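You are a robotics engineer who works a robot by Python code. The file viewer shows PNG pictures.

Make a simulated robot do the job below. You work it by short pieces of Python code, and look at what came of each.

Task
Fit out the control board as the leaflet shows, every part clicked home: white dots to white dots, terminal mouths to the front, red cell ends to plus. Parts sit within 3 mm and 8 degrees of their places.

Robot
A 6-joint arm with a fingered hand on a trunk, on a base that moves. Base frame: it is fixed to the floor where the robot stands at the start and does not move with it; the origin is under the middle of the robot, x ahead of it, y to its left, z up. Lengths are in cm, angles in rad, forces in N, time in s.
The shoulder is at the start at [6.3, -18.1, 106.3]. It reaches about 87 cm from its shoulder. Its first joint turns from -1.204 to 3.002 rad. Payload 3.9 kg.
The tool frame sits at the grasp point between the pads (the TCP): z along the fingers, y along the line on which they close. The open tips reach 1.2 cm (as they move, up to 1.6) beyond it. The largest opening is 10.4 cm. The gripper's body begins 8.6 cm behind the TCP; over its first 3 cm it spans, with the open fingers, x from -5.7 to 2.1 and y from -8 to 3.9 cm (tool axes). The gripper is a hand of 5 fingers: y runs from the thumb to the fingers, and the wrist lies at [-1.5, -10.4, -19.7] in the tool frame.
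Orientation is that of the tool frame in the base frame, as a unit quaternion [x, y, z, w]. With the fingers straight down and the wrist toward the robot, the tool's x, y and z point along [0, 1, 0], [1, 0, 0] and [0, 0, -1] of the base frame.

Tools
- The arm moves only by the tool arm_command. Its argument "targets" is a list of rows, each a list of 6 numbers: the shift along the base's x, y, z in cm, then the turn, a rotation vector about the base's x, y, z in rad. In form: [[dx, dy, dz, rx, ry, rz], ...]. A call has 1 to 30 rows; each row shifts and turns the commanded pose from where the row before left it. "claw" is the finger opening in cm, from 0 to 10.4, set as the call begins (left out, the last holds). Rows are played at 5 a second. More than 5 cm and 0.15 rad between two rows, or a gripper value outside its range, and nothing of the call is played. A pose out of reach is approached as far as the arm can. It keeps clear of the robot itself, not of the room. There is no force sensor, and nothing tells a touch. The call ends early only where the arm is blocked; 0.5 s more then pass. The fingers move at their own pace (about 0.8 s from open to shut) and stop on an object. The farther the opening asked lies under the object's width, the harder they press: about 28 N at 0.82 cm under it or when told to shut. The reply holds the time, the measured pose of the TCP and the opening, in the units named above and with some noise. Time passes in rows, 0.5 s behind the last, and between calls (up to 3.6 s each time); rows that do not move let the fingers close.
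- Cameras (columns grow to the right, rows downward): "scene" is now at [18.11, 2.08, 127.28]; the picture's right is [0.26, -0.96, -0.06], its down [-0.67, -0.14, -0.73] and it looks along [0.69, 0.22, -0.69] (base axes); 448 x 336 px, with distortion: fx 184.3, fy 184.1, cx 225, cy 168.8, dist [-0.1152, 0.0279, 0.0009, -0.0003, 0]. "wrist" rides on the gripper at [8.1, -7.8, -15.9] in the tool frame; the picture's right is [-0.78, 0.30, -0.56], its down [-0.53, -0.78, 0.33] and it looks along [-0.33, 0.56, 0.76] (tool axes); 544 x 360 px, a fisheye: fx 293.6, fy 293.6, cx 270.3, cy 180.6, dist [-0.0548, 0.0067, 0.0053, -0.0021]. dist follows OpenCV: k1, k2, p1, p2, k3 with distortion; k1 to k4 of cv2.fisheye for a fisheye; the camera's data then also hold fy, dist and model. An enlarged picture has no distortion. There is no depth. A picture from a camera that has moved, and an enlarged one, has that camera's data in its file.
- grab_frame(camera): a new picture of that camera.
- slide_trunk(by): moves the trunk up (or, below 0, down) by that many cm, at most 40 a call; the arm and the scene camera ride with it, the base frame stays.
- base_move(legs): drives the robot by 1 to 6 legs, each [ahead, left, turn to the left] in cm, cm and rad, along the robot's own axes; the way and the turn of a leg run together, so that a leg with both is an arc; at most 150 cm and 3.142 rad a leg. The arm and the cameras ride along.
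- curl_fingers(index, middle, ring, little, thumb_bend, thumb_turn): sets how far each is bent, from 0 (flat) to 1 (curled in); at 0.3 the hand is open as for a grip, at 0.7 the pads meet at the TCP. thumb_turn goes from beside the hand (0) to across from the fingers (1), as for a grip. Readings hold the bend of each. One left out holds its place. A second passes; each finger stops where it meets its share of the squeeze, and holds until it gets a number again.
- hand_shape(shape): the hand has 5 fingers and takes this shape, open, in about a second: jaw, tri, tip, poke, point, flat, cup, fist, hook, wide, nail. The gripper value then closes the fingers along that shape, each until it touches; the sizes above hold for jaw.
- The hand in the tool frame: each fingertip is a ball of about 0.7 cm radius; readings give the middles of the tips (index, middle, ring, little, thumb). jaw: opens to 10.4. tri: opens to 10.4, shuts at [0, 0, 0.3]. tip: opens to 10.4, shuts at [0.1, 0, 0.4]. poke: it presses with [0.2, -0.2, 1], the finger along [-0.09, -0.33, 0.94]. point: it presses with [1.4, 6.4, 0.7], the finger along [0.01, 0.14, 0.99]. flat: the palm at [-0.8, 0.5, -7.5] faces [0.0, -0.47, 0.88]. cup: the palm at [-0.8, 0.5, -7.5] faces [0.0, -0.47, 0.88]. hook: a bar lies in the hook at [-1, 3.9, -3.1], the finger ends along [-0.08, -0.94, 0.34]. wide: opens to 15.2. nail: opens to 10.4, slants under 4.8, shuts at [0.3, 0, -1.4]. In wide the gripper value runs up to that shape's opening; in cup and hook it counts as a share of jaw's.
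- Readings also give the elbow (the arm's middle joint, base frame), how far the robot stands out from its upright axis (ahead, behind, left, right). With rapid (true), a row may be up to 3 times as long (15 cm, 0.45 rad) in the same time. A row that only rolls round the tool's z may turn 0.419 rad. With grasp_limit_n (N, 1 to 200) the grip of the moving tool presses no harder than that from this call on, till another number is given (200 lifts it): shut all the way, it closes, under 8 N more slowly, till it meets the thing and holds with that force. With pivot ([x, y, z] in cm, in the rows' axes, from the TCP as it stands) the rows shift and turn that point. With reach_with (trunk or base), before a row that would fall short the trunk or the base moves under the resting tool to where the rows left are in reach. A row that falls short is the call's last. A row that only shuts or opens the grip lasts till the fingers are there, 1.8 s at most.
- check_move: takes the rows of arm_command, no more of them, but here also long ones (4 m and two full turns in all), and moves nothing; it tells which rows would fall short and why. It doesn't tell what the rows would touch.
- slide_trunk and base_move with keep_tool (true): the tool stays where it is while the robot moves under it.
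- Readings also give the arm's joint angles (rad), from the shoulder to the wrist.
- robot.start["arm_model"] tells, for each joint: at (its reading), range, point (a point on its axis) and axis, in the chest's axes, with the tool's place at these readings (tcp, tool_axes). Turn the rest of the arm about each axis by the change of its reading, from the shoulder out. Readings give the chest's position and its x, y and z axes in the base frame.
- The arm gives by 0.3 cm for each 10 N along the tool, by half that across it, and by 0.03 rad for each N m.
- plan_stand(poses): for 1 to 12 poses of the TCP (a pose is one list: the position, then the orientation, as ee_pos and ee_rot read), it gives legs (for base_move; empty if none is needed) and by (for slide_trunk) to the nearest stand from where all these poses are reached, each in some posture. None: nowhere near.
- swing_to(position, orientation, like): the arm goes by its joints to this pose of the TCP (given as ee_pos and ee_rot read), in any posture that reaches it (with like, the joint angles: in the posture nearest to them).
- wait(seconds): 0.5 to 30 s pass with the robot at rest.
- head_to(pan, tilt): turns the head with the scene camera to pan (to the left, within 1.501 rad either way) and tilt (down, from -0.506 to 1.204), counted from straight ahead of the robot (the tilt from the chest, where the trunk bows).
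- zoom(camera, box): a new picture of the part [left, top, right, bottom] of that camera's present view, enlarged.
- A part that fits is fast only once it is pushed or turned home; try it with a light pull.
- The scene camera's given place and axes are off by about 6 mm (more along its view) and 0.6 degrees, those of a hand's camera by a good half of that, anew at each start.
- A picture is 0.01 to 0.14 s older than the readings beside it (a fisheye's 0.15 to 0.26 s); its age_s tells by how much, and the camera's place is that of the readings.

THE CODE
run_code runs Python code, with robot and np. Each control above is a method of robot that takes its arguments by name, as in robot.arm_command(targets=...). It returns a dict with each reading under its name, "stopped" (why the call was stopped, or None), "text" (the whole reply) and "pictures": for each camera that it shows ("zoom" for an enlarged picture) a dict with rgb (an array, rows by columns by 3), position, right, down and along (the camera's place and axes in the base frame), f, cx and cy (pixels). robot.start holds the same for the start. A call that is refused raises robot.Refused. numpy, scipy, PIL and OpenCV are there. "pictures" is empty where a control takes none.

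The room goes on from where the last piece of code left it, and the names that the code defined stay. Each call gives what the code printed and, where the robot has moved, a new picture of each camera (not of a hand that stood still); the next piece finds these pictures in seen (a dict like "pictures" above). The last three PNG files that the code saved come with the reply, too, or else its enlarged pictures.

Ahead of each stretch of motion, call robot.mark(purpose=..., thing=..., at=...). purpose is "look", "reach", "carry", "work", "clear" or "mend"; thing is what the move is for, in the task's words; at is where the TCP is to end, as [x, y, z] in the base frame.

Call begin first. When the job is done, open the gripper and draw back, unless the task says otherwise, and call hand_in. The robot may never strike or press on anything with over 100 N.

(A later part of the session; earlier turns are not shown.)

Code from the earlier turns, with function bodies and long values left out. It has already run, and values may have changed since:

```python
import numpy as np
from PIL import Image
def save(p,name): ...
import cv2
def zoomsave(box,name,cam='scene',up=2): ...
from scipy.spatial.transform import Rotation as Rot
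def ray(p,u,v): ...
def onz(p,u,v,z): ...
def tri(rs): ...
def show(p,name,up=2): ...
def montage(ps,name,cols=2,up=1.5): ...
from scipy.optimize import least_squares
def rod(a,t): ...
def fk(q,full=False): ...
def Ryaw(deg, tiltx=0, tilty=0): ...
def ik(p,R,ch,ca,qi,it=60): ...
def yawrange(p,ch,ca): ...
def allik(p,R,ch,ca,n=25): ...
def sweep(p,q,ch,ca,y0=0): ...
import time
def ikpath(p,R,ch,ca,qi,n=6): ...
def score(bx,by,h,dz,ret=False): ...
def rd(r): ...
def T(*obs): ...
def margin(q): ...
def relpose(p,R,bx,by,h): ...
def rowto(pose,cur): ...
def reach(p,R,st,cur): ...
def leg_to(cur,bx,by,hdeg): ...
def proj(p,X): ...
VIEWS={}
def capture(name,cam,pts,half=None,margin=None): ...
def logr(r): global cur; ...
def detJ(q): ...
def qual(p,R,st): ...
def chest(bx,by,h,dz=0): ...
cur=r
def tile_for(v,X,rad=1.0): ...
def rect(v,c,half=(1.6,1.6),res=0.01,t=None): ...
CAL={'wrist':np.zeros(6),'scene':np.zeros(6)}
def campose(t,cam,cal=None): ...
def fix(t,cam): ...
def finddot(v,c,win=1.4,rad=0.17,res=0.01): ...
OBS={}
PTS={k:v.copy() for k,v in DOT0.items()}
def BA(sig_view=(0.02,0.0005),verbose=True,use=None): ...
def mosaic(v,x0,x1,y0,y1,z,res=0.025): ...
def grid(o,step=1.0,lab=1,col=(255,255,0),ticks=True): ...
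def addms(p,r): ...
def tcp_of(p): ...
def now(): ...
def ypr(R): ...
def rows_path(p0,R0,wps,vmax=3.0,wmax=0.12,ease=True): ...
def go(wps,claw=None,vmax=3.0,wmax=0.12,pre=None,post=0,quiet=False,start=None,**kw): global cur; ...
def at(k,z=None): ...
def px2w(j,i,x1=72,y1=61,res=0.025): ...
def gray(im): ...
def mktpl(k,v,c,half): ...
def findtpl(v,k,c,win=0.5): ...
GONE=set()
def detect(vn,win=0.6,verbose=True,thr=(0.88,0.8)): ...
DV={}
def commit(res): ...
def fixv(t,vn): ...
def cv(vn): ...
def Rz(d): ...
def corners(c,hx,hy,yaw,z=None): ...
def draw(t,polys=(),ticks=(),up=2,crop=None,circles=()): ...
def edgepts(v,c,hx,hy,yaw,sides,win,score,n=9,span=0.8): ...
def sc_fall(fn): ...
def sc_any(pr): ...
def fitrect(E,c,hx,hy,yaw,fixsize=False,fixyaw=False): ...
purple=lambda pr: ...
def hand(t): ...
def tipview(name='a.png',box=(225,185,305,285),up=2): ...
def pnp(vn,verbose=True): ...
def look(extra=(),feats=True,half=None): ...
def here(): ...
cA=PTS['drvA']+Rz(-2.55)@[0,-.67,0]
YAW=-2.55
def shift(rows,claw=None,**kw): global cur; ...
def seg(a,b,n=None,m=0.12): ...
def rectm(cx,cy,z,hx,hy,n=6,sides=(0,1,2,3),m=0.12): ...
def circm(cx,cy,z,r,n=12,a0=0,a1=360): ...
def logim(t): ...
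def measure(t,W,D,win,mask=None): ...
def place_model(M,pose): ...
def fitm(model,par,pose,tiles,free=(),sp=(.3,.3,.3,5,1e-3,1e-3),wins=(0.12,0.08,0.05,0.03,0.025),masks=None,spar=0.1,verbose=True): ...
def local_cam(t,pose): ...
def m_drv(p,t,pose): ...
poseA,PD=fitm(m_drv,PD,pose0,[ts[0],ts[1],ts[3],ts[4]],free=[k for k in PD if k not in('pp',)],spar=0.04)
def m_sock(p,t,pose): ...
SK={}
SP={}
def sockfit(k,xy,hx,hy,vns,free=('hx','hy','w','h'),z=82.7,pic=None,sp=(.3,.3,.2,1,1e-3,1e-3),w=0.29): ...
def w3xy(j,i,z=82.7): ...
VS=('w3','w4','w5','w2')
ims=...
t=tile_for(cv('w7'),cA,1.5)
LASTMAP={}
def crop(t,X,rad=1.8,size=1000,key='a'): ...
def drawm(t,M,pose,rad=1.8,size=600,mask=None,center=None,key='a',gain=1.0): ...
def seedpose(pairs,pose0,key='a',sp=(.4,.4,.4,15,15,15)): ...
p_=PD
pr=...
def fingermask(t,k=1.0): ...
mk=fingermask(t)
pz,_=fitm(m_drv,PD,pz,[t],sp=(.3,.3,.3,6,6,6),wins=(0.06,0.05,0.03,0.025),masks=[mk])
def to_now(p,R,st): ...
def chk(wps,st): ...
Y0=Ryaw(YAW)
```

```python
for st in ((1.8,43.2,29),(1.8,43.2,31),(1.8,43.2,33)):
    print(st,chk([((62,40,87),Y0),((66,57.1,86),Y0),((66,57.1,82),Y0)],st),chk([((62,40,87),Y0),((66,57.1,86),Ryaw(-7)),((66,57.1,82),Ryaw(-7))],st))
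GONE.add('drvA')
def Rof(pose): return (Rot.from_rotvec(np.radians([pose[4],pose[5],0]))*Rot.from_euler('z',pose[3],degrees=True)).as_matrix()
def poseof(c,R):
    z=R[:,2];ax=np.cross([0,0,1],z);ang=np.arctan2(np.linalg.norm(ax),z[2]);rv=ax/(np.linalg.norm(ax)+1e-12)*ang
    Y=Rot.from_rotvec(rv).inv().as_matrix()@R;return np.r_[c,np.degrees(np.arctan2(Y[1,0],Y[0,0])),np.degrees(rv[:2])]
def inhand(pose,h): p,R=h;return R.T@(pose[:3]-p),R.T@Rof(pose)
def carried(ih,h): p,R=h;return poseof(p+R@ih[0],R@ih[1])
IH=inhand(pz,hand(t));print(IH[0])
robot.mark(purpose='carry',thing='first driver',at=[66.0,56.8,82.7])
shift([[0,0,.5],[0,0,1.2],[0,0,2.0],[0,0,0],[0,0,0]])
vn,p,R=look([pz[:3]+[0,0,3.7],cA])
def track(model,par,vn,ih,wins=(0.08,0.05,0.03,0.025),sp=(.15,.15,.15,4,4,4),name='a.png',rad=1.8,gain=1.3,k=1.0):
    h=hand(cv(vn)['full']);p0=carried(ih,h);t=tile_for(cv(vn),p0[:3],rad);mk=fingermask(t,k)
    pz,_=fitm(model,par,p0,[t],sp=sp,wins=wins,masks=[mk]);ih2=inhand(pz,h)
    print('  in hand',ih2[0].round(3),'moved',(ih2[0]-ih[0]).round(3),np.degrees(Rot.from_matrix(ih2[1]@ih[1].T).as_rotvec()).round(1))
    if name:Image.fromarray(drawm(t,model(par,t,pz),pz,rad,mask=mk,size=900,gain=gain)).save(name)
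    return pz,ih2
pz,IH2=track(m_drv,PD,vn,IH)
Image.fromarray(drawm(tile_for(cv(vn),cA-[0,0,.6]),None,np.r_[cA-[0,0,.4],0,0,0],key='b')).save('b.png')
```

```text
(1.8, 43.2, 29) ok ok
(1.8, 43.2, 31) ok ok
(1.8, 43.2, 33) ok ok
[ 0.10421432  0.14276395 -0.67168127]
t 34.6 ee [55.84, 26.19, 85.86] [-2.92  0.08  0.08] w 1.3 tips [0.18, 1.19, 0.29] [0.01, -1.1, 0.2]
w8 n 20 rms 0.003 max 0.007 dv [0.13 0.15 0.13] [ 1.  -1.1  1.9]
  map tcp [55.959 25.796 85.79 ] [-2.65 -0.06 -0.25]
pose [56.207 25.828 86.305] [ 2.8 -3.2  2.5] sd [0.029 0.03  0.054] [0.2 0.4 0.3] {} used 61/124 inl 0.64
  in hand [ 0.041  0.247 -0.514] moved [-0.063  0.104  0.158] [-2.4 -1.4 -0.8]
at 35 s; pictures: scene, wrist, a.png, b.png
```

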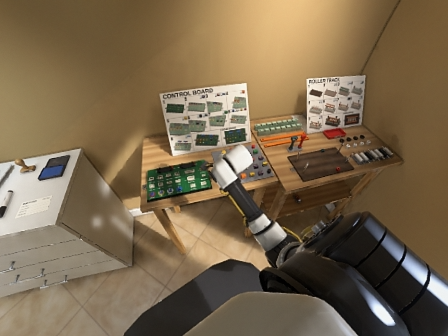

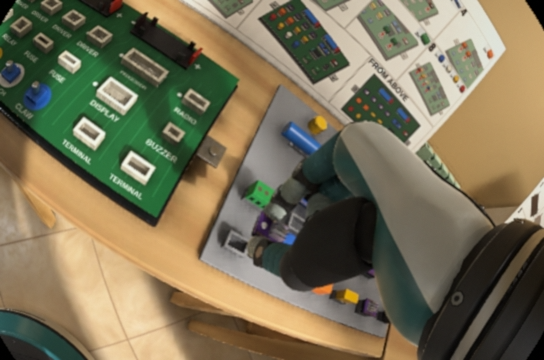

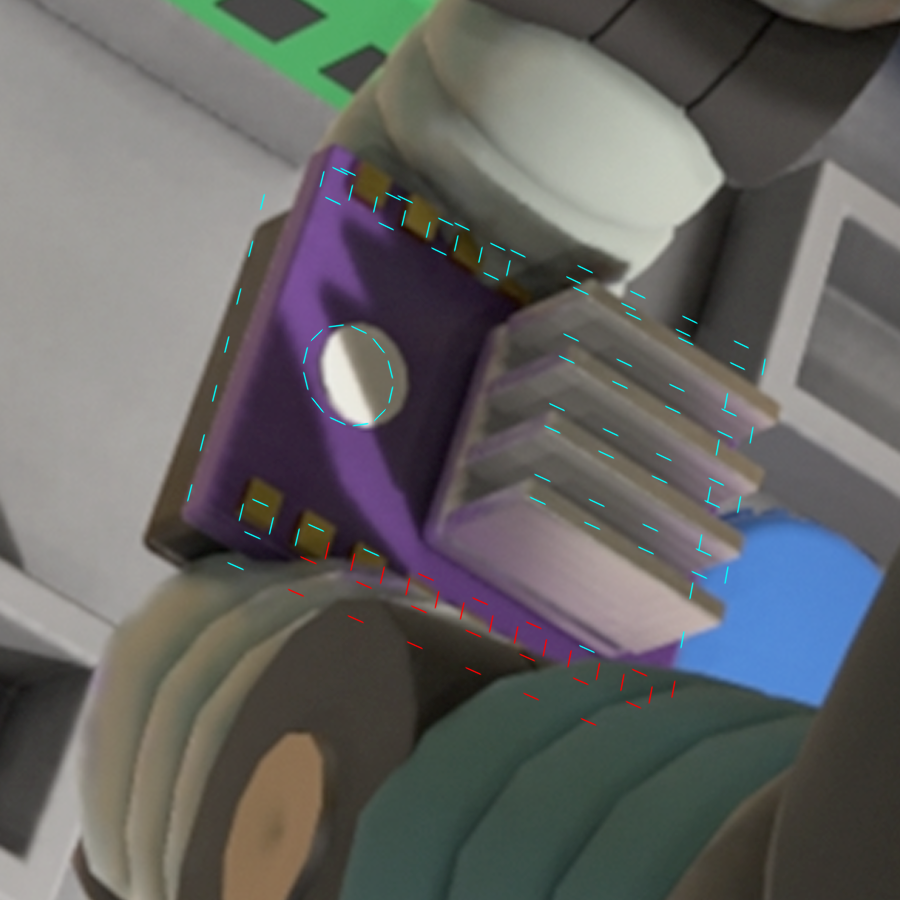

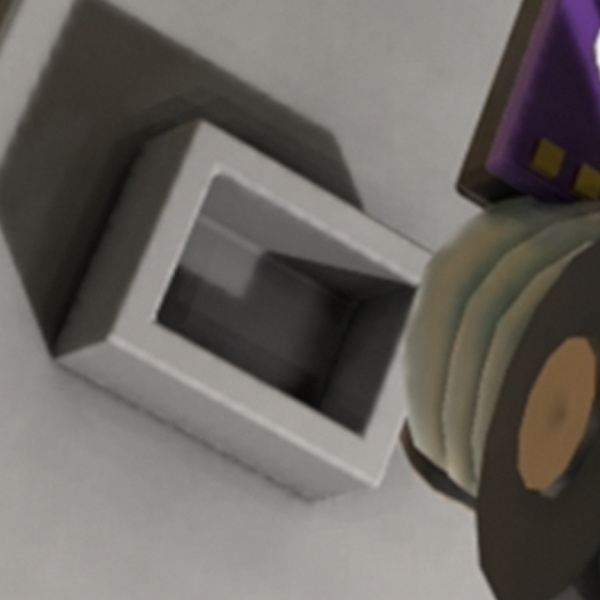

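```python
def tensor(t,sig):
    key='_T%g'%sig
    if key not in t:
        L=logim(t);gx=cv2.Sobel(L,-1,1,0)/8;gy=cv2.Sobel(L,-1,0,1)/8
        Tn=np.dstack([(gx*gx).sum(2),(gx*gy).sum(2),(gy*gy).sum(2)]);m=np.sqrt(Tn[...,0]+Tn[...,2])
        Tn=Tn/(m**2+0.03**2)[...,None]**0.85*0.1**-0.3
        t[key]=cv2.GaussianBlur(Tn,(0,0),sig) if sig else Tn
    return t[key]
def score_poses(t,M,X,sig,mask=None):
    M=np.array(M);R=(Rot.from_rotvec(np.radians(np.c_[X[:,4],X[:,5],0*X[:,0]]))*Rot.from_euler('z',X[:,3:4],degrees=True)).as_matrix()
    W=np.einsum('nij,mj->nmi',R,M[:,:3])+X[:,None,:3];D=np.einsum('nij,mj->nmi',R,M[:,3:])
    uv=proj(t,W.reshape(-1,3));tg=proj(t,(W+.01*D).reshape(-1,3))-uv;tg/=np.linalg.norm(tg,axis=1)[:,None]
    u=uv.astype(np.float32).reshape(len(X),-1,2);Tn=cv2.remap(tensor(t,sig),u[...,0],u[...,1],cv2.INTER_LINEAR).reshape(-1,3)
    nx,ny=-tg[:,1],tg[:,0];s=(Tn[:,0]*nx*nx+2*Tn[:,1]*nx*ny+Tn[:,2]*ny*ny)-0.7*(Tn[:,0]*ny*ny-2*Tn[:,1]*nx*ny+Tn[:,2]*nx*nx)
    if mask is not None:s=np.where(mask(uv),0.12,s)
    return s.reshape(len(X),-1).mean(1)
def search(t,model,par,p0,sd=(.15,.15,.2,4,4,4),mask=None,n=6000,keep=60,seed=0):
    g=np.random.default_rng(seed);M=model(par,t,p0);sd=np.array(sd,float)
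    f=lambda X,s:score_poses(t,M,X,s,mask)-0.004*(((X-p0)/sd)**2).sum(1)
    X=p0+g.normal(size=(n,6))*sd;sc=f(X,2.5);i=np.argsort(-sc)[:keep];X=X[i]
    d=(p0[:3]-t['position']);d/=np.linalg.norm(d);st=np.minimum(sd,[.05,.05,.05,2,2,2])
    for k,(s,a) in enumerate([(2.5,1)]*3+[(1.5,.6)]*4+[(.8,.3)]*4+[(.8,.15)]*3):
        C=X[:,None]+g.normal(size=(len(X),40,6))*st*a;C[:,:,:3]+=g.normal(size=(len(X),40,1))*d*min(sd[2],0.12)*a;C[:,0]=X
        sc=f(C.reshape(-1,6),s).reshape(len(X),40);j=sc.argmax(1);X=C[np.arange(len(X)),j];sc=sc.max(1)
        if k in(4,8):i=np.argsort(-sc)[:len(X)//2];X=X[i];sc=sc[i]
    i=sc.argmax();return X[i],sc[i]
def track(model,par,vn,ih,sd=(.15,.15,.2,4,4,4),name='a.png',rad=1.8,gain=1.3,k=1.0,sp=(.1,.1,.12,3,3,3),size=900):
    h=hand(cv(vn)['full']);p0=carried(ih,h);t=tile_for(cv(vn),p0[:3],rad);mk=fingermask(t,k)
    p1,sc=search(t,model,par,p0,sd,mk);print('  search',p1.round(2),round(sc,3))
    pz,_=fitm(model,par,p1,[t],sp=sp,wins=(0.04,0.03,0.025),masks=[mk]);ih2=inhand(pz,h)
    print('  in hand',ih2[0].round(3),'moved',(ih2[0]-ih[0]).round(3),np.degrees(Rot.from_matrix(ih2[1]@ih[1].T).as_rotvec()).round(1))
    if name:Image.fromarray(drawm(t,model(par,t,pz),pz,rad,mask=mk,size=size,gain=gain)).save(name)
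    return pz,ih2
t0=time.time();pz,IH2=track(m_drv,PD,vn,IH,sd=(.2,.2,.25,5,5,5));print(time.time()-t0)
pn=np.r_[poseA[:2],81.7,YAW,0,0];tl=[tile_for(cv(vn),pn[:3])]
pn,PN=fitm(m_sock,dict(hx=.75,hy=1.,w=.22,h=.7),pn,tl,('hx','hy','w','h'),(.01,.01,.3,1,1e-3,1e-3),wins=(0.15,0.1,0.06,0.04,0.03),masks=[fingermask(tl[0])])
Image.fromarray(drawm(tl[0],m_sock(PN,tl[0],pn),pn,key='b')).save('b.png')
```

```text
search [56.08 25.85 86.45 -4.    0.21  4.03] 0.66
pose [56.097 25.841 86.428] [-3.9 -0.   3.7] sd [0.016 0.017 0.03 ] [0.2 0.3 0.2] {} used 89/124 inl 0.73
  in hand [ 0.048  0.136 -0.637] moved [-0.056 -0.007  0.034] [-1.1  1.2  6. ]
2.6004953384399414
pose [56.026 25.691 81.622] [-2.8  0.  -0. ] sd [0.007 0.008 0.018] [0.2 0.  0. ] {'hx': 0.736, 'hy': 0.989, 'w': 0.233, 'h': 0.764} used 49/54 inl 0.88
at 35 s; pictures: a.png, b.png
```

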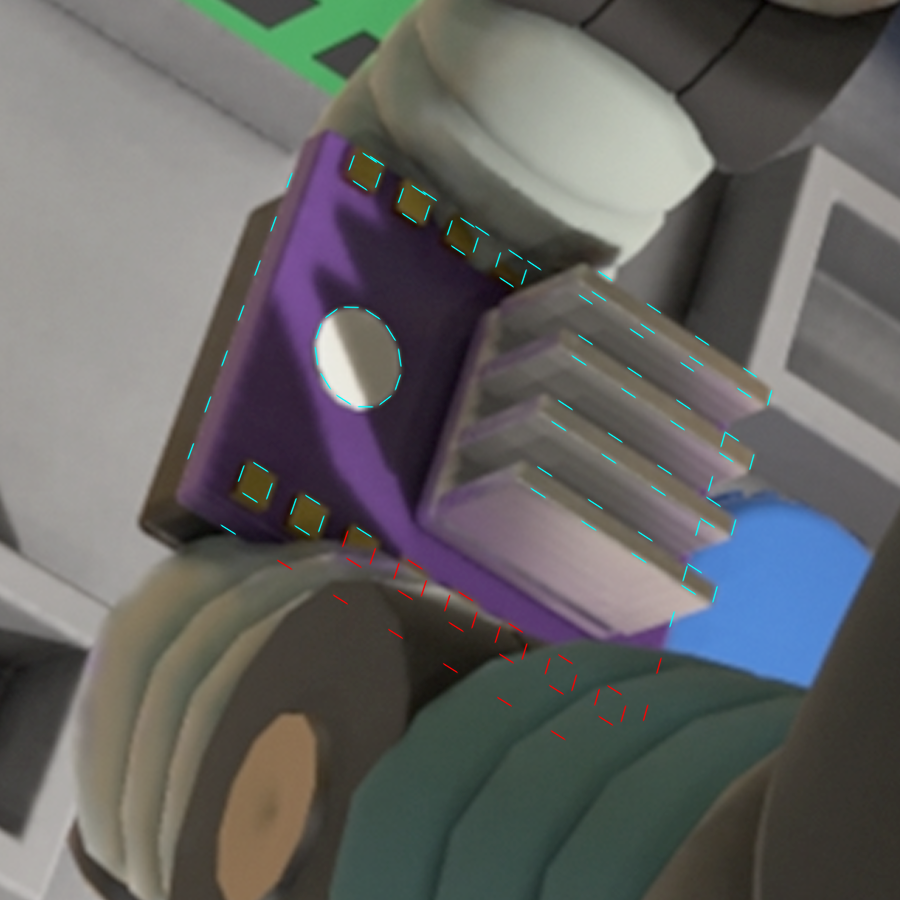

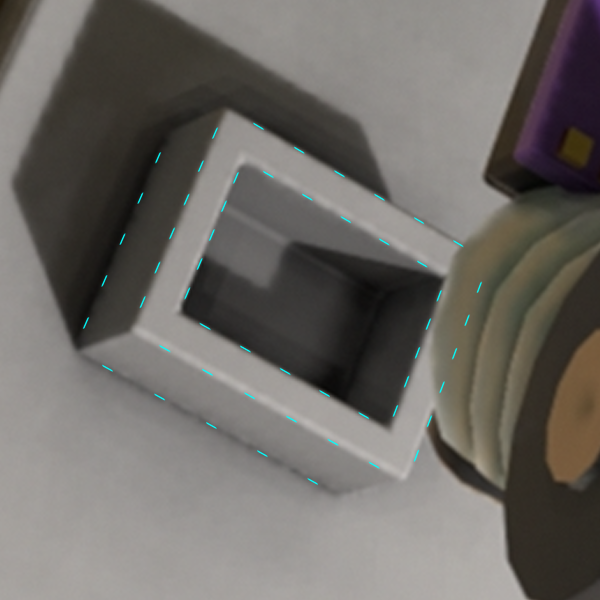

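```python
IH=IH2
def turn(bx,by,h):
    global cur
    L=leg_to(cur,bx,by,h);cur=robot.base_move(legs=[L.tolist()])
    print('base',cur['stopped'],cur['robot x, y, heading'],round(np.degrees(cur['robot x, y, heading'][2]),1),'ee',cur['ee_pos'],'t',cur['time_s'],[l for l in cur['text'].split('\n') if ':' not in l or 'bump' in l or 'short' in l])
OFF=np.array([0.1,-0.42,-0.15])   # map minus reading
def rough(): return np.array(cur['ee_pos'])+OFF,Rz(0.27)@now()[1]
def tcp_for(ih,c,yaw):
    R=Rz(yaw)@ih[1].T;return np.array(c,float)-R@ih[0],R
def mv(wps,start,claw=None,vmax=3.5,wmax=0.13,post=2,pre=0,**kw):
    rows=[[0]*6]*pre+rows_path(*start,wps,vmax,wmax)+[[0]*6]*post
    assert len(rows)<=30,len(rows)
    return shift(rows,claw,**kw)
robot.mark(purpose='carry',thing='first driver',at=[66.0,56.8,82.7])
turn(1.9,43.1,30)
if not cur['stopped']:
    tp,tR=tcp_for(IH,np.r_[SK['S1'][:2],84.9],YAW);print(tp,ypr(tR))
    rows=rows_path(*rough(),[(tp+[-1,-3,1.0],tR),(tp,tR,1.5)],3.5,.13);ck=robot.check_move(targets=rows)['text'];print(ck)
    if 'every row' in ck:
        shift(rows+[[0]*6]*2)
        vn,p,R=look([tp+[0,0,.5],SK['S1'][:3],SK['R1'][:3]])
        pz,IH2=track(m_drv,PD,vn,IH)
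```

```text
base None [2.08, 43.06, 0.529] 30.3 ee [59.0, 38.03, 85.96] t 35.7 []
[65.93263835 56.75653818 84.2549472 ] [-1.34 -3.81 -0.13]
every row is in reach
fingertips at the last pose, as now bent (base frame): [[67.0, 57.2, 84.1], [65.2, 56.4, 90.2], [64.8, 54.7, 90.8], [64.6, 53.5, 91.3], [64.6, 57.3, 84.1]]
t 37.9 ee [65.86, 57.24, 84.59] [-1.71 -3.89 -0.22] w 1.3 tips [0.18, 1.19, 0.29] [0.01, -1.21, 0.24]
w9 n 15 rms 0.020 max 0.085 dv [ 0.09 -0.05  0.13] [ 1.1 -1.5 -1.5]
  map tcp [65.935 56.921 84.416] [-1.3  -3.98 -0.49]
  search [ 6.599e+01  5.699e+01  8.513e+01 -2.390e+00 -7.000e-02  4.800e-01] 0.713
pose [65.982 56.989 85.151] [-2.5 -0.8  0.5] sd [0.02  0.017 0.03 ] [0.2 0.3 0.2] {} used 97/124 inl 0.72
  in hand [ 0.063  0.096 -0.731] moved [ 0.015 -0.04  -0.093] [ 0.7 -0.5 -0. ]
at 38 s; pictures: scene, wrist, a.png
```

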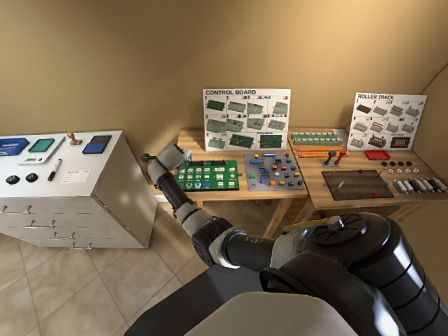

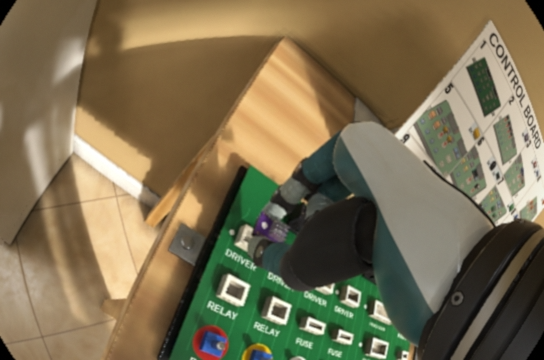

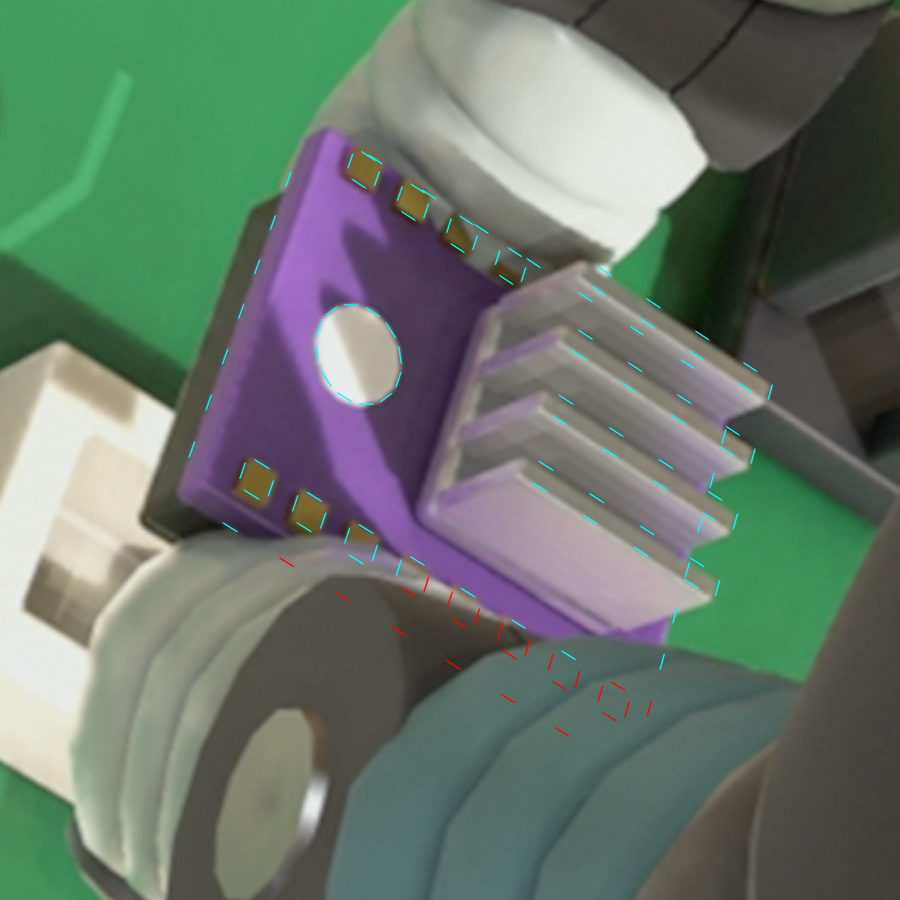

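```python
def resid(vn):
    t=cv(vn)['full'];R=np.c_[t['right'],t['down'],t['along']];o={}
    for (v,k),ob in OBS.items():
        if v==vn:pc=(PTS[k]-t['position'])@R;o[k]=(np.linalg.norm((pc[:2]/pc[2]-ob['xy'])*pc[2]),ob['sc'])
    return o
print({k:np.round(v,3).tolist() for k,v in resid('w9').items()})
Image.fromarray(grid(mosaic(cv('w9'),54,71,44,61,81.915,0.016))).save('b.png')
```

```text
{'bdisp': [0.018, 0.968], 'bproc': [0.023, 0.96], 'bS1': [0.094, 0.981], 'bS4': [0.011, 0.961], 'tD1': [0.008, 0.925], 'tD3': [0.025, 0.91], 'tD4': [0.008, 0.985], 'tPr': [0.007, 0.914], 'tR1': [0.001, 0.941], 'tR2': [0.005, 0.977], 'tF1': [0.011, 0.989], 'tF2': [0.02, 0.99], 'tDi': [0.01, 0.967], 'tBu': [0.02, 0.949], 'tT1': [0.004, 0.822]}
at 38 s; pictures: b.png
```

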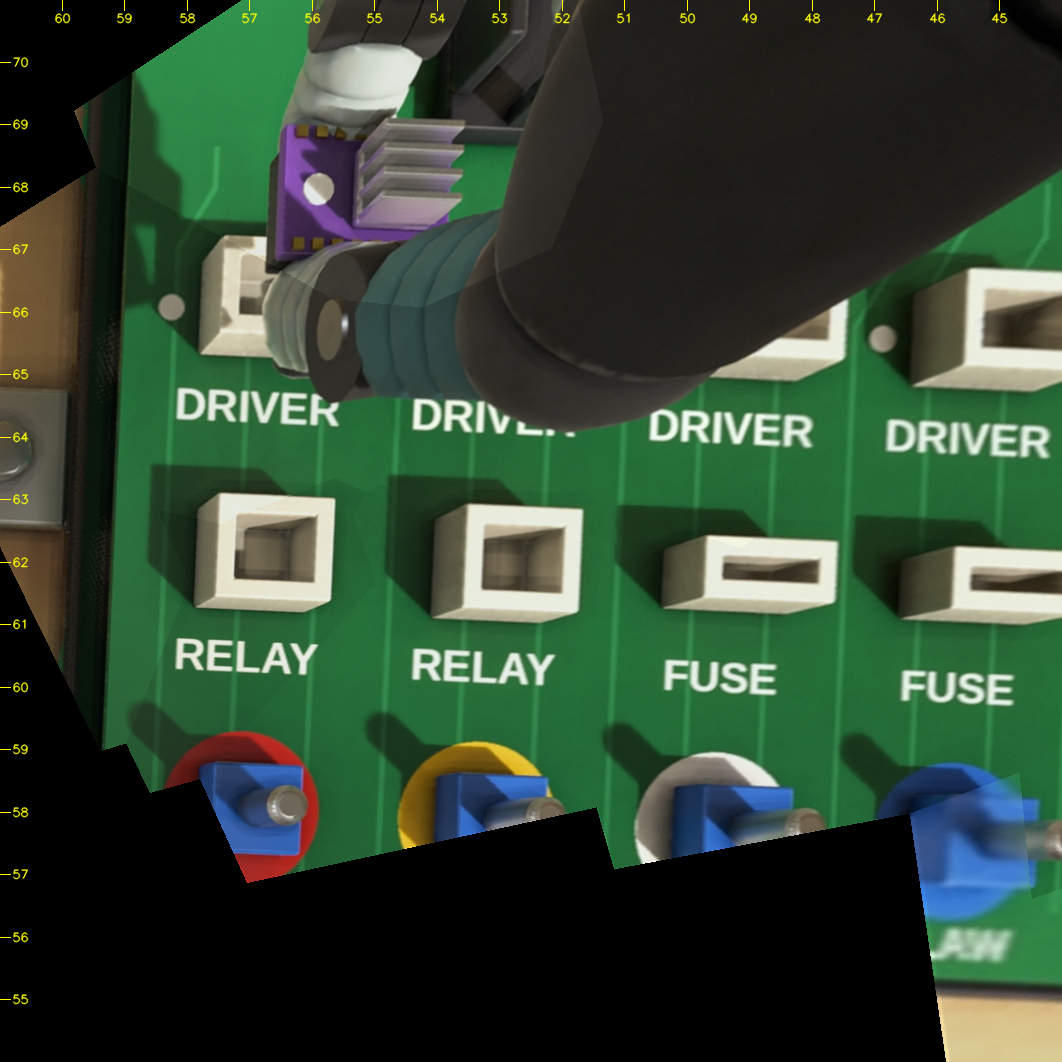

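```python
def BA2(verbose=True,vsel=None):
    obs={k:v for k,v in OBS.items() if vsel is None or k[0] in vsel}
    names=sorted({k for _,k in obs});vns=sorted({v for v,_ in obs});n=len(names)
    R0={v:campose(VIEWS[v]['tiles'][0],VIEWS[v]['cam'],np.zeros(6)) for v in vns}
    iv=np.array([vns.index(v) for v,_ in obs]);ip=np.array([names.index(k) for _,k in obs]);xy=np.array([o['xy'] for o in obs.values()])
    sg=np.array([0.35/min(o['f'],1800 if VIEWS[v]['cam']=='wrist' else 1100)*(3 if v=='w0b' else 1)*(1+15*max(0,.98-o['sc'])) for (v,_),o in obs.items()])
    isw=np.array([VIEWS[v]['cam']=='wrist' for v in vns]);O0=np.array([R0[v][0] for v in vns]);RR0=np.array([R0[v][1] for v in vns])
    X0=np.array([PTS[k] for k in names]);C=np.array([CAL[VIEWS[v]['cam']] for v in vns]);onb=np.array([k[0]=='t' or k[:2] in('bS','bd','bp','br') for k in names])
    def res(x,ret=False):
        X=x[:3*n].reshape(-1,3);dv=x[3*n:].reshape(-1,6);c=C+dv
        O=O0+np.einsum('vij,vj->vi',RR0,c[:,:3]);R=RR0@Rot.from_rotvec(c[:,3:]).as_matrix()
        pc=np.einsum('oji,oj->oi',R[iv],X[ip]-O[iv]);e=pc[:,:2]/pc[:,2:]-xy
        if ret:return e*pc[:,2:]
        return np.r_[(e/sg[:,None]).ravel(),(dv[:,:3]/np.where(isw,.15,.06)[:,None]).ravel(),(dv[:,3:]/.0015).ravel(),((X-X0)/.15).ravel(),(X[onb,2]-81.915)/0.02]
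    x0=np.r_[X0.ravel(),np.array([DV.get(v,np.zeros(6)) for v in vns]).ravel()]
    s=least_squares(res,x0,loss='soft_l1',f_scale=2,x_scale='jac');X=s.x[:3*n].reshape(-1,3);dv=s.x[3*n:].reshape(-1,6);e=res(s.x,True)
    if verbose:
        print({v:round(float(np.sqrt((e[iv==i]**2).mean())),3) for i,v in enumerate(vns)});print({k:(X[i]-X0[i]).round(2).tolist() for i,k in enumerate(names) if np.abs(X[i]-X0[i]).max()>0.025})
    PTS.update(zip(names,X));DV.update(zip(vns,dv))
BA2()
def refit_sock(k,vns,masks=None,dims=None):
    pose=SK[k].copy();tl=[];mk=[]
    for v in vns:
        t=tile_for(cv(v),pose[:3],SP[k]['hy']+.5)
        if t is not None:tl.append(t);mk.append(None)
    print(k,end=' ');SK[k],SP[k]=fitm(m_sock,dict(SP[k],**(dims or {})),pose,tl,('hx','hy','w'),(.2,.2,.02,.3,1e-3,1e-3),wins=(0.08,0.05,0.04,0.03))
SK['T1'][0]=57.27;SP['T1'].update(hx=.653,h=.72);SP['proc'].update(h=.73,hx=.7)
for k in SK:
    SK[k][2]=82.688;refit_sock(k,('w2','w3','w4','w8')+(('w9',) if k in('R1','R2','F1','F2','S4','S1','disp') else ()))
pz,IH3=track(m_drv,PD,'w9',IH2,sd=(.05,.05,.1,1,1,1),name=None)
```

```text
{'s0': 0.007, 's0b': 0.005, 's1': 0.009, 's2': 0.013, 's3': 0.008, 'w0b': 0.014, 'w1': 0.002, 'w2': 0.003, 'w3': 0.003, 'w4': 0.002, 'w5': 0.003, 'w6': 0.002, 'w7': 0.002, 'w8': 0.003, 'w9': 0.003}
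{'bS1': [-0.07, -0.06, 0.0], 'tD3': [0.01, 0.03, -0.02]}
radio pose [64.998 34.067 82.698] [-2.6 -0.   0. ] sd [0.006 0.001 0.008] [0.1 0.  0. ] {'hx': 0.607, 'hy': 1.102, 'w': 0.304} used 199/201 inl 0.97
S4 pose [65.498 45.435 82.694] [-2.4 -0.  -0. ] sd [0.003 0.002 0.003] [0.1 0.  0. ] {'hx': 0.754, 'hy': 1.002, 'w': 0.304} used 269/270 inl 0.99
S1 pose [66.015 56.805 82.677] [-2.6  0.  -0. ] sd [0.003 0.003 0.003] [0.2 0.  0. ] {'hx': 0.762, 'hy': 1.008, 'w': 0.316} used 245/270 inl 0.95
S2 pose [65.838 53.01  82.692] [-2.5 -0.  -0. ] sd [0.009 0.01  0.011] [0.2 0.  0. ] {'hx': 0.756, 'hy': 1.005, 'w': 0.31} used 215/216 inl 0.99
S3 pose [65.672 49.227 82.689] [-2.5 -0.   0. ] sd [0.01  0.009 0.012] [0.2 0.  0. ] {'hx': 0.757, 'hy': 1.004, 'w': 0.306} used 215/216 inl 1.00
proc pose [65.397 39.744 82.696] [-2.6  0.   0. ] sd [0.008 0.003 0.01 ] [0.1 0.  0. ] {'hx': 0.656, 'hy': 2.098, 'w': 0.303} used 191/216 inl 0.93
R1 pose [62.026 56.985 82.668] [-2.5  0.  -0. ] sd [0.002 0.002 0.003] [0.2 0.  0. ] {'hx': 0.8, 'hy': 0.903, 'w': 0.3} used 213/216 inl 0.93
R2 pose [61.856 53.199 82.679] [-2.6 -0.  -0. ] sd [0.002 0.002 0.002] [0.2 0.  0. ] {'hx': 0.801, 'hy': 0.903, 'w': 0.301} used 265/270 inl 0.97
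F1 pose [61.687 49.409 82.681] [-2.6 -0.  -0. ] sd [0.002 0.002 0.003] [0.2 0.  0. ] {'hx': 0.481, 'hy': 1.023, 'w': 0.304} used 267/270 inl 0.99
F2 pose [61.516 45.616 82.683] [-2.6 -0.   0. ] sd [0.002 0.002 0.003] [0.2 0.  0. ] {'hx': 0.486, 'hy': 1.025, 'w': 0.311} used 268/270 inl 0.98
disp pose [61.26  39.932 82.687] [-2.6 -0.  -0. ] sd [0.002 0.001 0.003] [0.1 0.  0. ] {'hx': 0.902, 'hy': 1.5, 'w': 0.302} used 267/270 inl 0.97
buzzer pose [61.008 34.245 82.692] [-2.6 -0.   0. ] sd [0.005 0.001 0.008] [0.2 0.  0. ] {'hx': 0.554, 'hy': 0.754, 'w': 0.301} used 198/201 inl 0.97
T1 pose [57.257 39.812 82.679] [-2.6 -0.  -0. ] sd [0.005 0.004 0.011] [0.1 0.  0. ] {'hx': 0.654, 'hy': 1.101, 'w': 0.306} used 212/216 inl 0.98
T2 pose [57.054 35.223 82.677] [-2.6  0.   0. ] sd [0.005 0.002 0.011] [0.1 0.  0. ] {'hx': 0.654, 'hy': 1.105, 'w': 0.308} used 197/201 inl 0.96
  search [65.98 56.99 85.13 -2.57 -0.38  0.39] 0.715
pose [65.979 56.992 85.136] [-2.5 -0.8  0.5] sd [0.02  0.018 0.031] [0.2 0.3 0.2] {} used 97/124 inl 0.71
  in hand [ 0.065  0.093 -0.734] moved [ 0.002 -0.003 -0.004] [0.1 0.  0. ]
at 38 s; pictures: none, as the robot has not moved
```

```python
IH=((IH[0]+2*IH3[0])/3,IH3[1])
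def plug_err(ih,k,L=1.36):
    pz=carried(ih,here());b=pz[:3]-L*Rof(pz)[:,2];e=SK[k][:3]-b
    print('  plug bottom to socket top',e.round(3),'yaw err %.1f'%(YAW-pz[3]),'tilt',pz[4:].round(1));return e,pz
e,pz=plug_err(IH,'S1')
shift([[e[0]*.7,e[1]*.7,-.5],[e[0]*.3,e[1]*.3,e[2]+.5+.2],[0,0,0],[0,0,0]])
vn,p,R=look([pz[:3]+[0,0,e[2]],SK['R1'][:3]]);e,pz=plug_err(IH,'S1')
t=tile_for(cv(vn),pz[:3],1.8);Image.fromarray(drawm(t,m_drv(PD,t,pz),pz,2.2,900)).save('a.png')
```

```text
plug bottom to socket top [ 0.031 -0.161 -1.069] yaw err -0.0 tilt [-0.8  0.5]
t 38.8 ee [65.96, 57.1, 83.55] [-1.71 -3.89 -0.22] w 1.3 tips [0.18, 1.19, 0.29] [0.01, -1.21, 0.24]
w10 n 16 rms 0.004 max 0.010 dv [0.27 0.18 0.17] [-1.5 -2.3 -1.1]
  map tcp [65.944 56.656 83.415] [-1.34 -3.91 -0.41]
  plug bottom to socket top [ 0.025  0.104 -0.086] yaw err 0.0 tilt [-0.7  0.6]
at 39 s; pictures: scene, wrist, a.png
```

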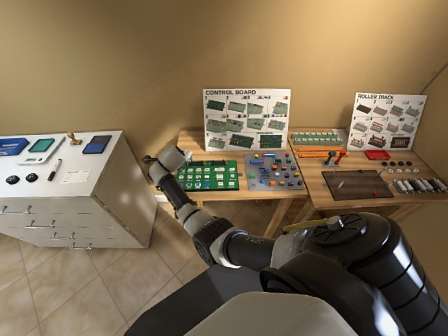

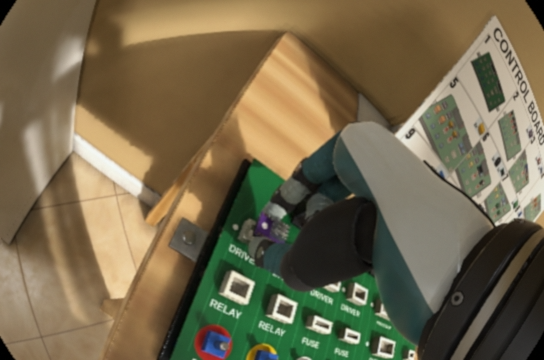

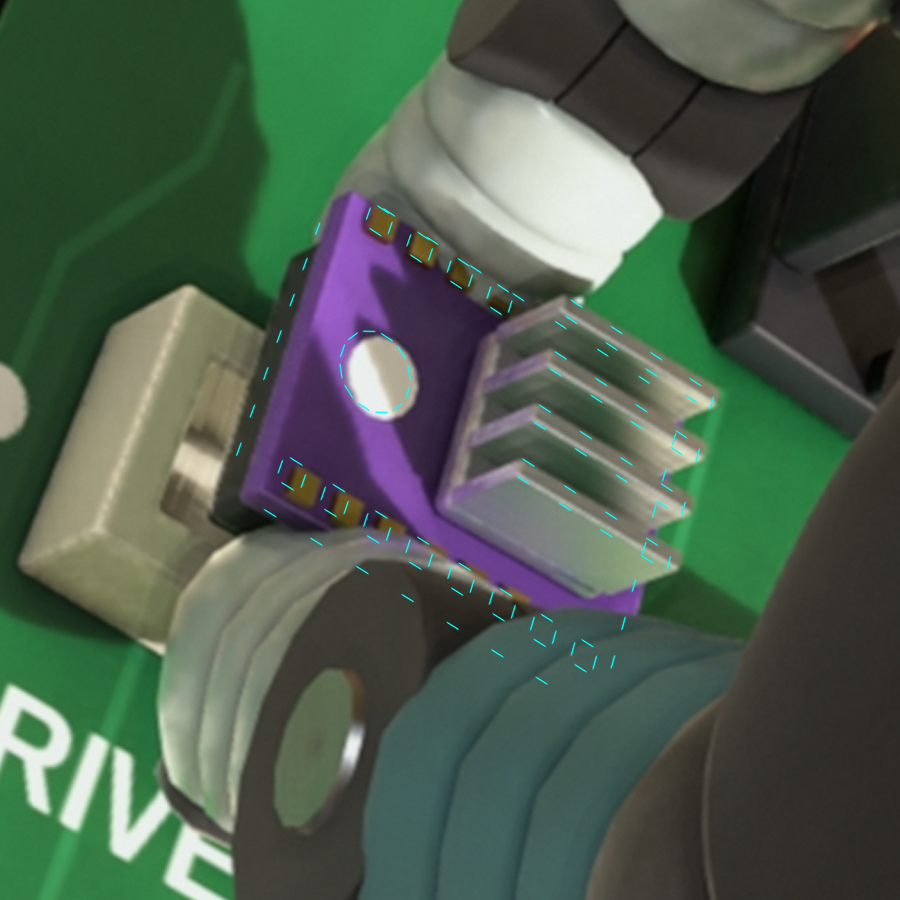

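```python
pz,IH2=track(m_drv,PD,vn,IH,sd=(.1,.1,.1,4,4,4),rad=2.2);e,pz=plug_err(IH2,'S1')
g=robot.grab_frame(camera='wrist')['pictures']['wrist'];print(g['position'],VIEWS[vn]['full']['position'])
```

```text
search [66.05 56.65 84.1   0.44 -1.33 -1.31] 0.732
pose [66.039 56.656 84.107] [ 0.2 -0.9 -0.9] sd [0.017 0.015 0.026] [0.2 0.3 0.2] {} used 96/124 inl 0.75
  in hand [-0.002  0.142 -0.684] moved [-0.061  0.034  0.019] [-1.5  0.  -2.8]
  plug bottom to socket top [-0.044  0.171 -0.071] yaw err -2.8 tilt [-0.9 -0.9]
[57.2  65.55 98.8 ] [57.2  65.55 98.8 ]
at 39 s; pictures: a.png
```

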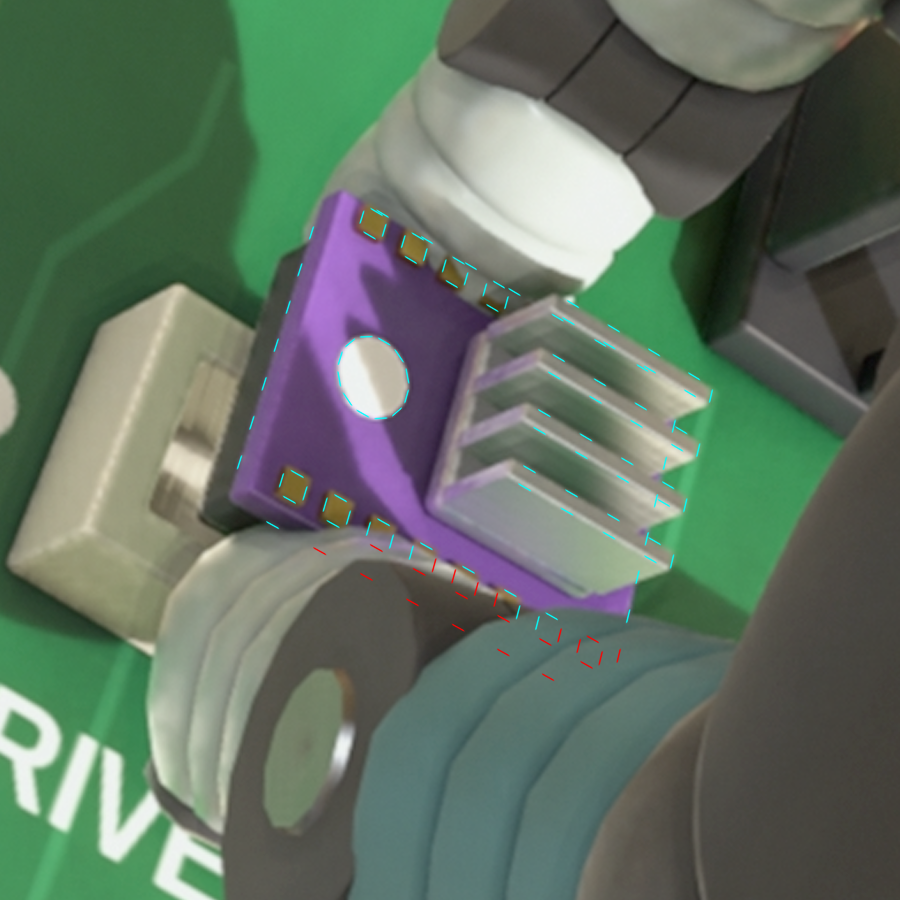

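```python
shift([[0,0,.7],[-.02,.13,0,0,0,np.radians(-1.5)],[0,0,-.45],[0,0,0],[0,0,0]])
vn,p,R=look([pz[:3],SK['R1'][:3]]);pz,IH3=track(m_drv,PD,vn,IH2,sd=(.1,.1,.1,3,3,3),rad=2.2);e,pz=plug_err(IH3,'S1')
```

```text
t 39.9 ee [65.9, 57.12, 83.71] [-3.17 -3.81 -0.19] w 1.3 tips [0.18, 1.19, 0.29] [0.01, -1.21, 0.24]
w11 n 16 rms 0.005 max 0.014 dv [-0.04  0.12  0.06] [-1.7 -1.4 -2.2]
  map tcp [65.919 56.807 83.625] [-2.85 -3.9  -0.6 ]
  search [66.03 56.8  84.3  -0.61 -1.4  -1.91] 0.74
pose [66.037 56.792 84.299] [-0.5 -1.5 -2.2] sd [0.016 0.015 0.026] [0.2 0.3 0.2] {} used 96/124 inl 0.72
  in hand [-0.014  0.164 -0.664] moved [-0.013  0.022  0.019] [-1.3 -0.4 -0.8]
  plug bottom to socket top [-0.073  0.048 -0.264] yaw err -2.1 tilt [-1.5 -2.2]
at 40 s; pictures: scene, wrist, a.png
```

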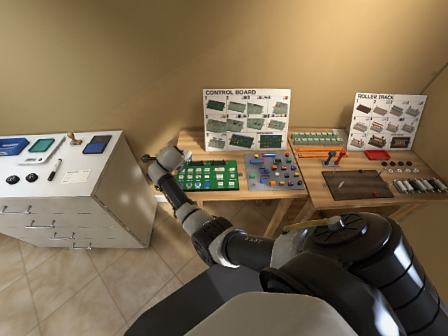

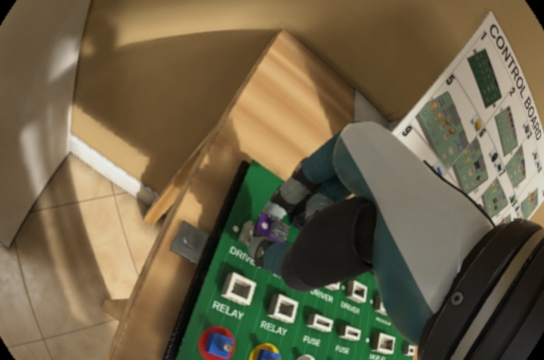

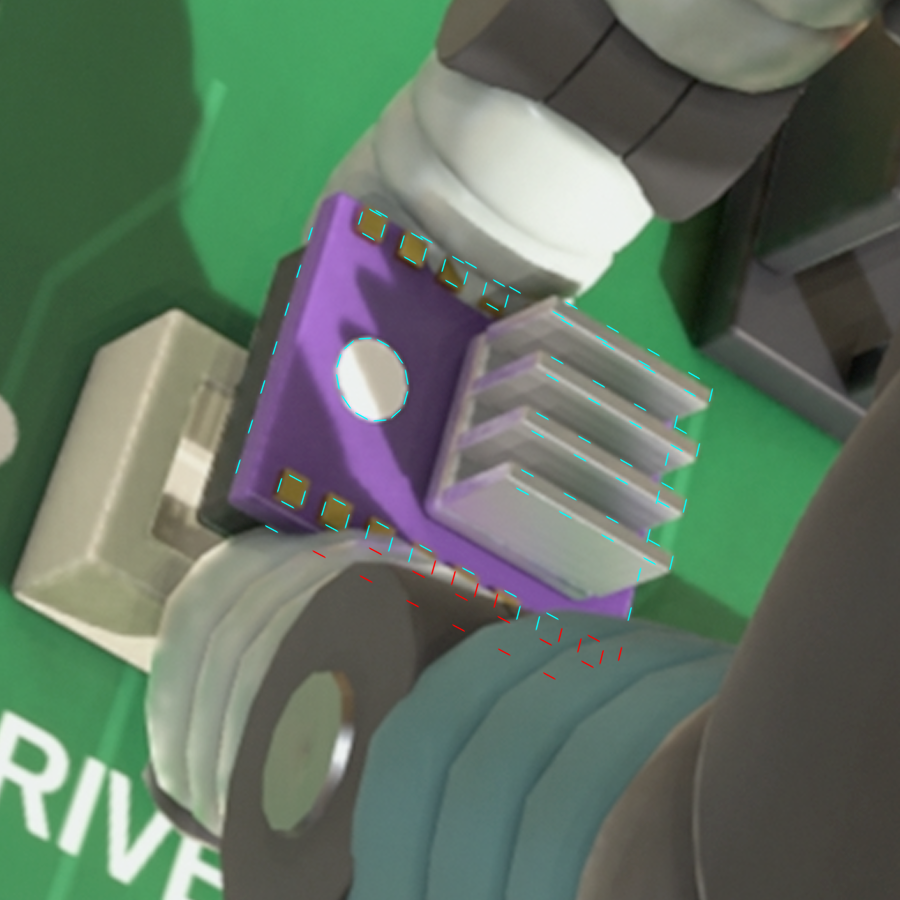

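```python
def align_rows(ih,k,L,zb,n=1):
    """rows that put the plug's bottom on the socket's axis at zb above its top, upright"""
    p,R=here();tp,tR=tcp_for(ih,SK[k][:3]+[0,0,L+zb],YAW)
    return [np.r_[(tp-p)/n,Rot.from_matrix(tR@R.T).as_rotvec()/n]]*n
IH=IH3
rows=align_rows(IH,'S1',1.36,0.12);print(np.round(rows,3))
shift(rows+[[0,0,0],[0,0,-.25],[0,0,-.25],[0,0,0],[0,0,0]])
vn,p,R=look([pz[:3],SK['R1'][:3]]);pz,IH3=track(m_drv,PD,vn,IH,sd=(.1,.1,.15,3,3,3),rad=2.2);e,pz=plug_err(IH3,'S1')
```

```text
[[-0.046  0.035 -0.137  0.027  0.037 -0.036]]
t 41.4 ee [65.78, 57.11, 83.06] [-5.09 -1.9   0.81] w 1.29 tips [0.18, 1.19, 0.29] [0.01, -1.21, 0.24]
w12 n 13 rms 0.003 max 0.009 dv [0.18 0.09 0.04] [-1.  -2.6 -2.6]
  map tcp [65.891 56.819 82.911] [-4.82 -1.86  0.52]
  search [66.02 56.79 83.61 -2.08  0.55  0.9 ] 0.765
pose [66.012 56.795 83.615] [-2.4  0.2  1.3] sd [0.014 0.015 0.026] [0.2 0.3 0.2] {} used 99/124 inl 0.76
  in hand [-0.006  0.144 -0.7  ] moved [ 0.008 -0.02  -0.036] [ 1.4  0.4 -0. ]
  plug bottom to socket top [0.033 0.004 0.421] yaw err -0.1 tilt [0.2 1.3]
at 41 s; pictures: scene, wrist, a.png
```

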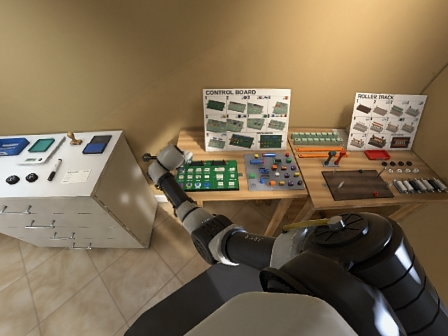

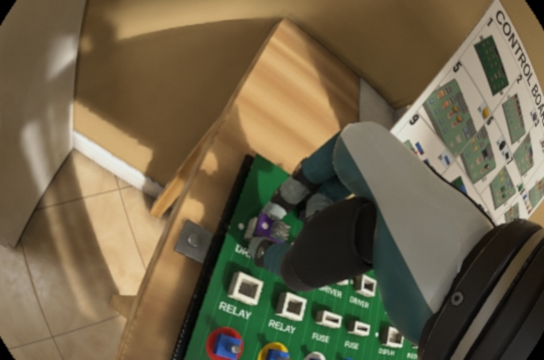

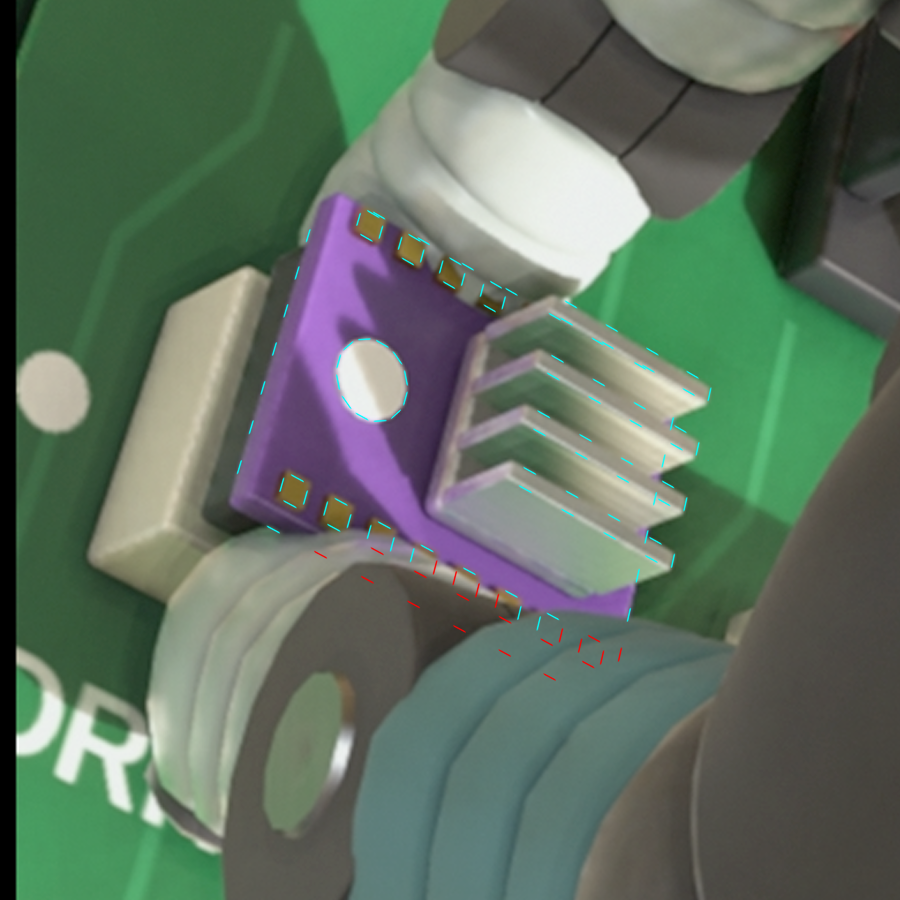

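```python
robot.mark(purpose='work',thing='first driver',at=[65.9,56.8,82.5])
shift([[0,0,-.25],[0,0,-.25],[0,0,-.2],[0,0,0],[0,0,0]])
vn,p,R=look([pz[:3],SK['R1'][:3]]);pz,IH3=track(m_drv,PD,vn,IH3,sd=(.1,.1,.2,3,3,3),rad=2.2);e,pz=plug_err(IH3,'S1')
```

```text
t 42.5 ee [65.8, 57.26, 82.78] [-5.09 -2.07  0.96] w 1.29 tips [0.18, 1.19, 0.29] [-0.03, -1.08, 0.24]
w13 n 12 rms 0.004 max 0.008 dv [ 0.01 -0.01  0.07] [-0.6 -3.  -0.2]
  map tcp [65.873 56.87  82.67 ] [-4.8  -2.18  0.61]
  search [66.   56.85 83.43 -3.04 -0.37  0.16] 0.748
pose [66.013 56.836 83.417] [-2.4 -0.6 -0.4] sd [0.015 0.015 0.026] [0.2 0.4 0.2] {} used 86/124 inl 0.74
  in hand [-0.012  0.169 -0.742] moved [-0.006  0.025 -0.041] [-1.5 -0.9 -0. ]
  plug bottom to socket top [-0.008 -0.016  0.62 ] yaw err -0.1 tilt [-0.6 -0.4]
at 43 s; pictures: scene, wrist, a.png
```

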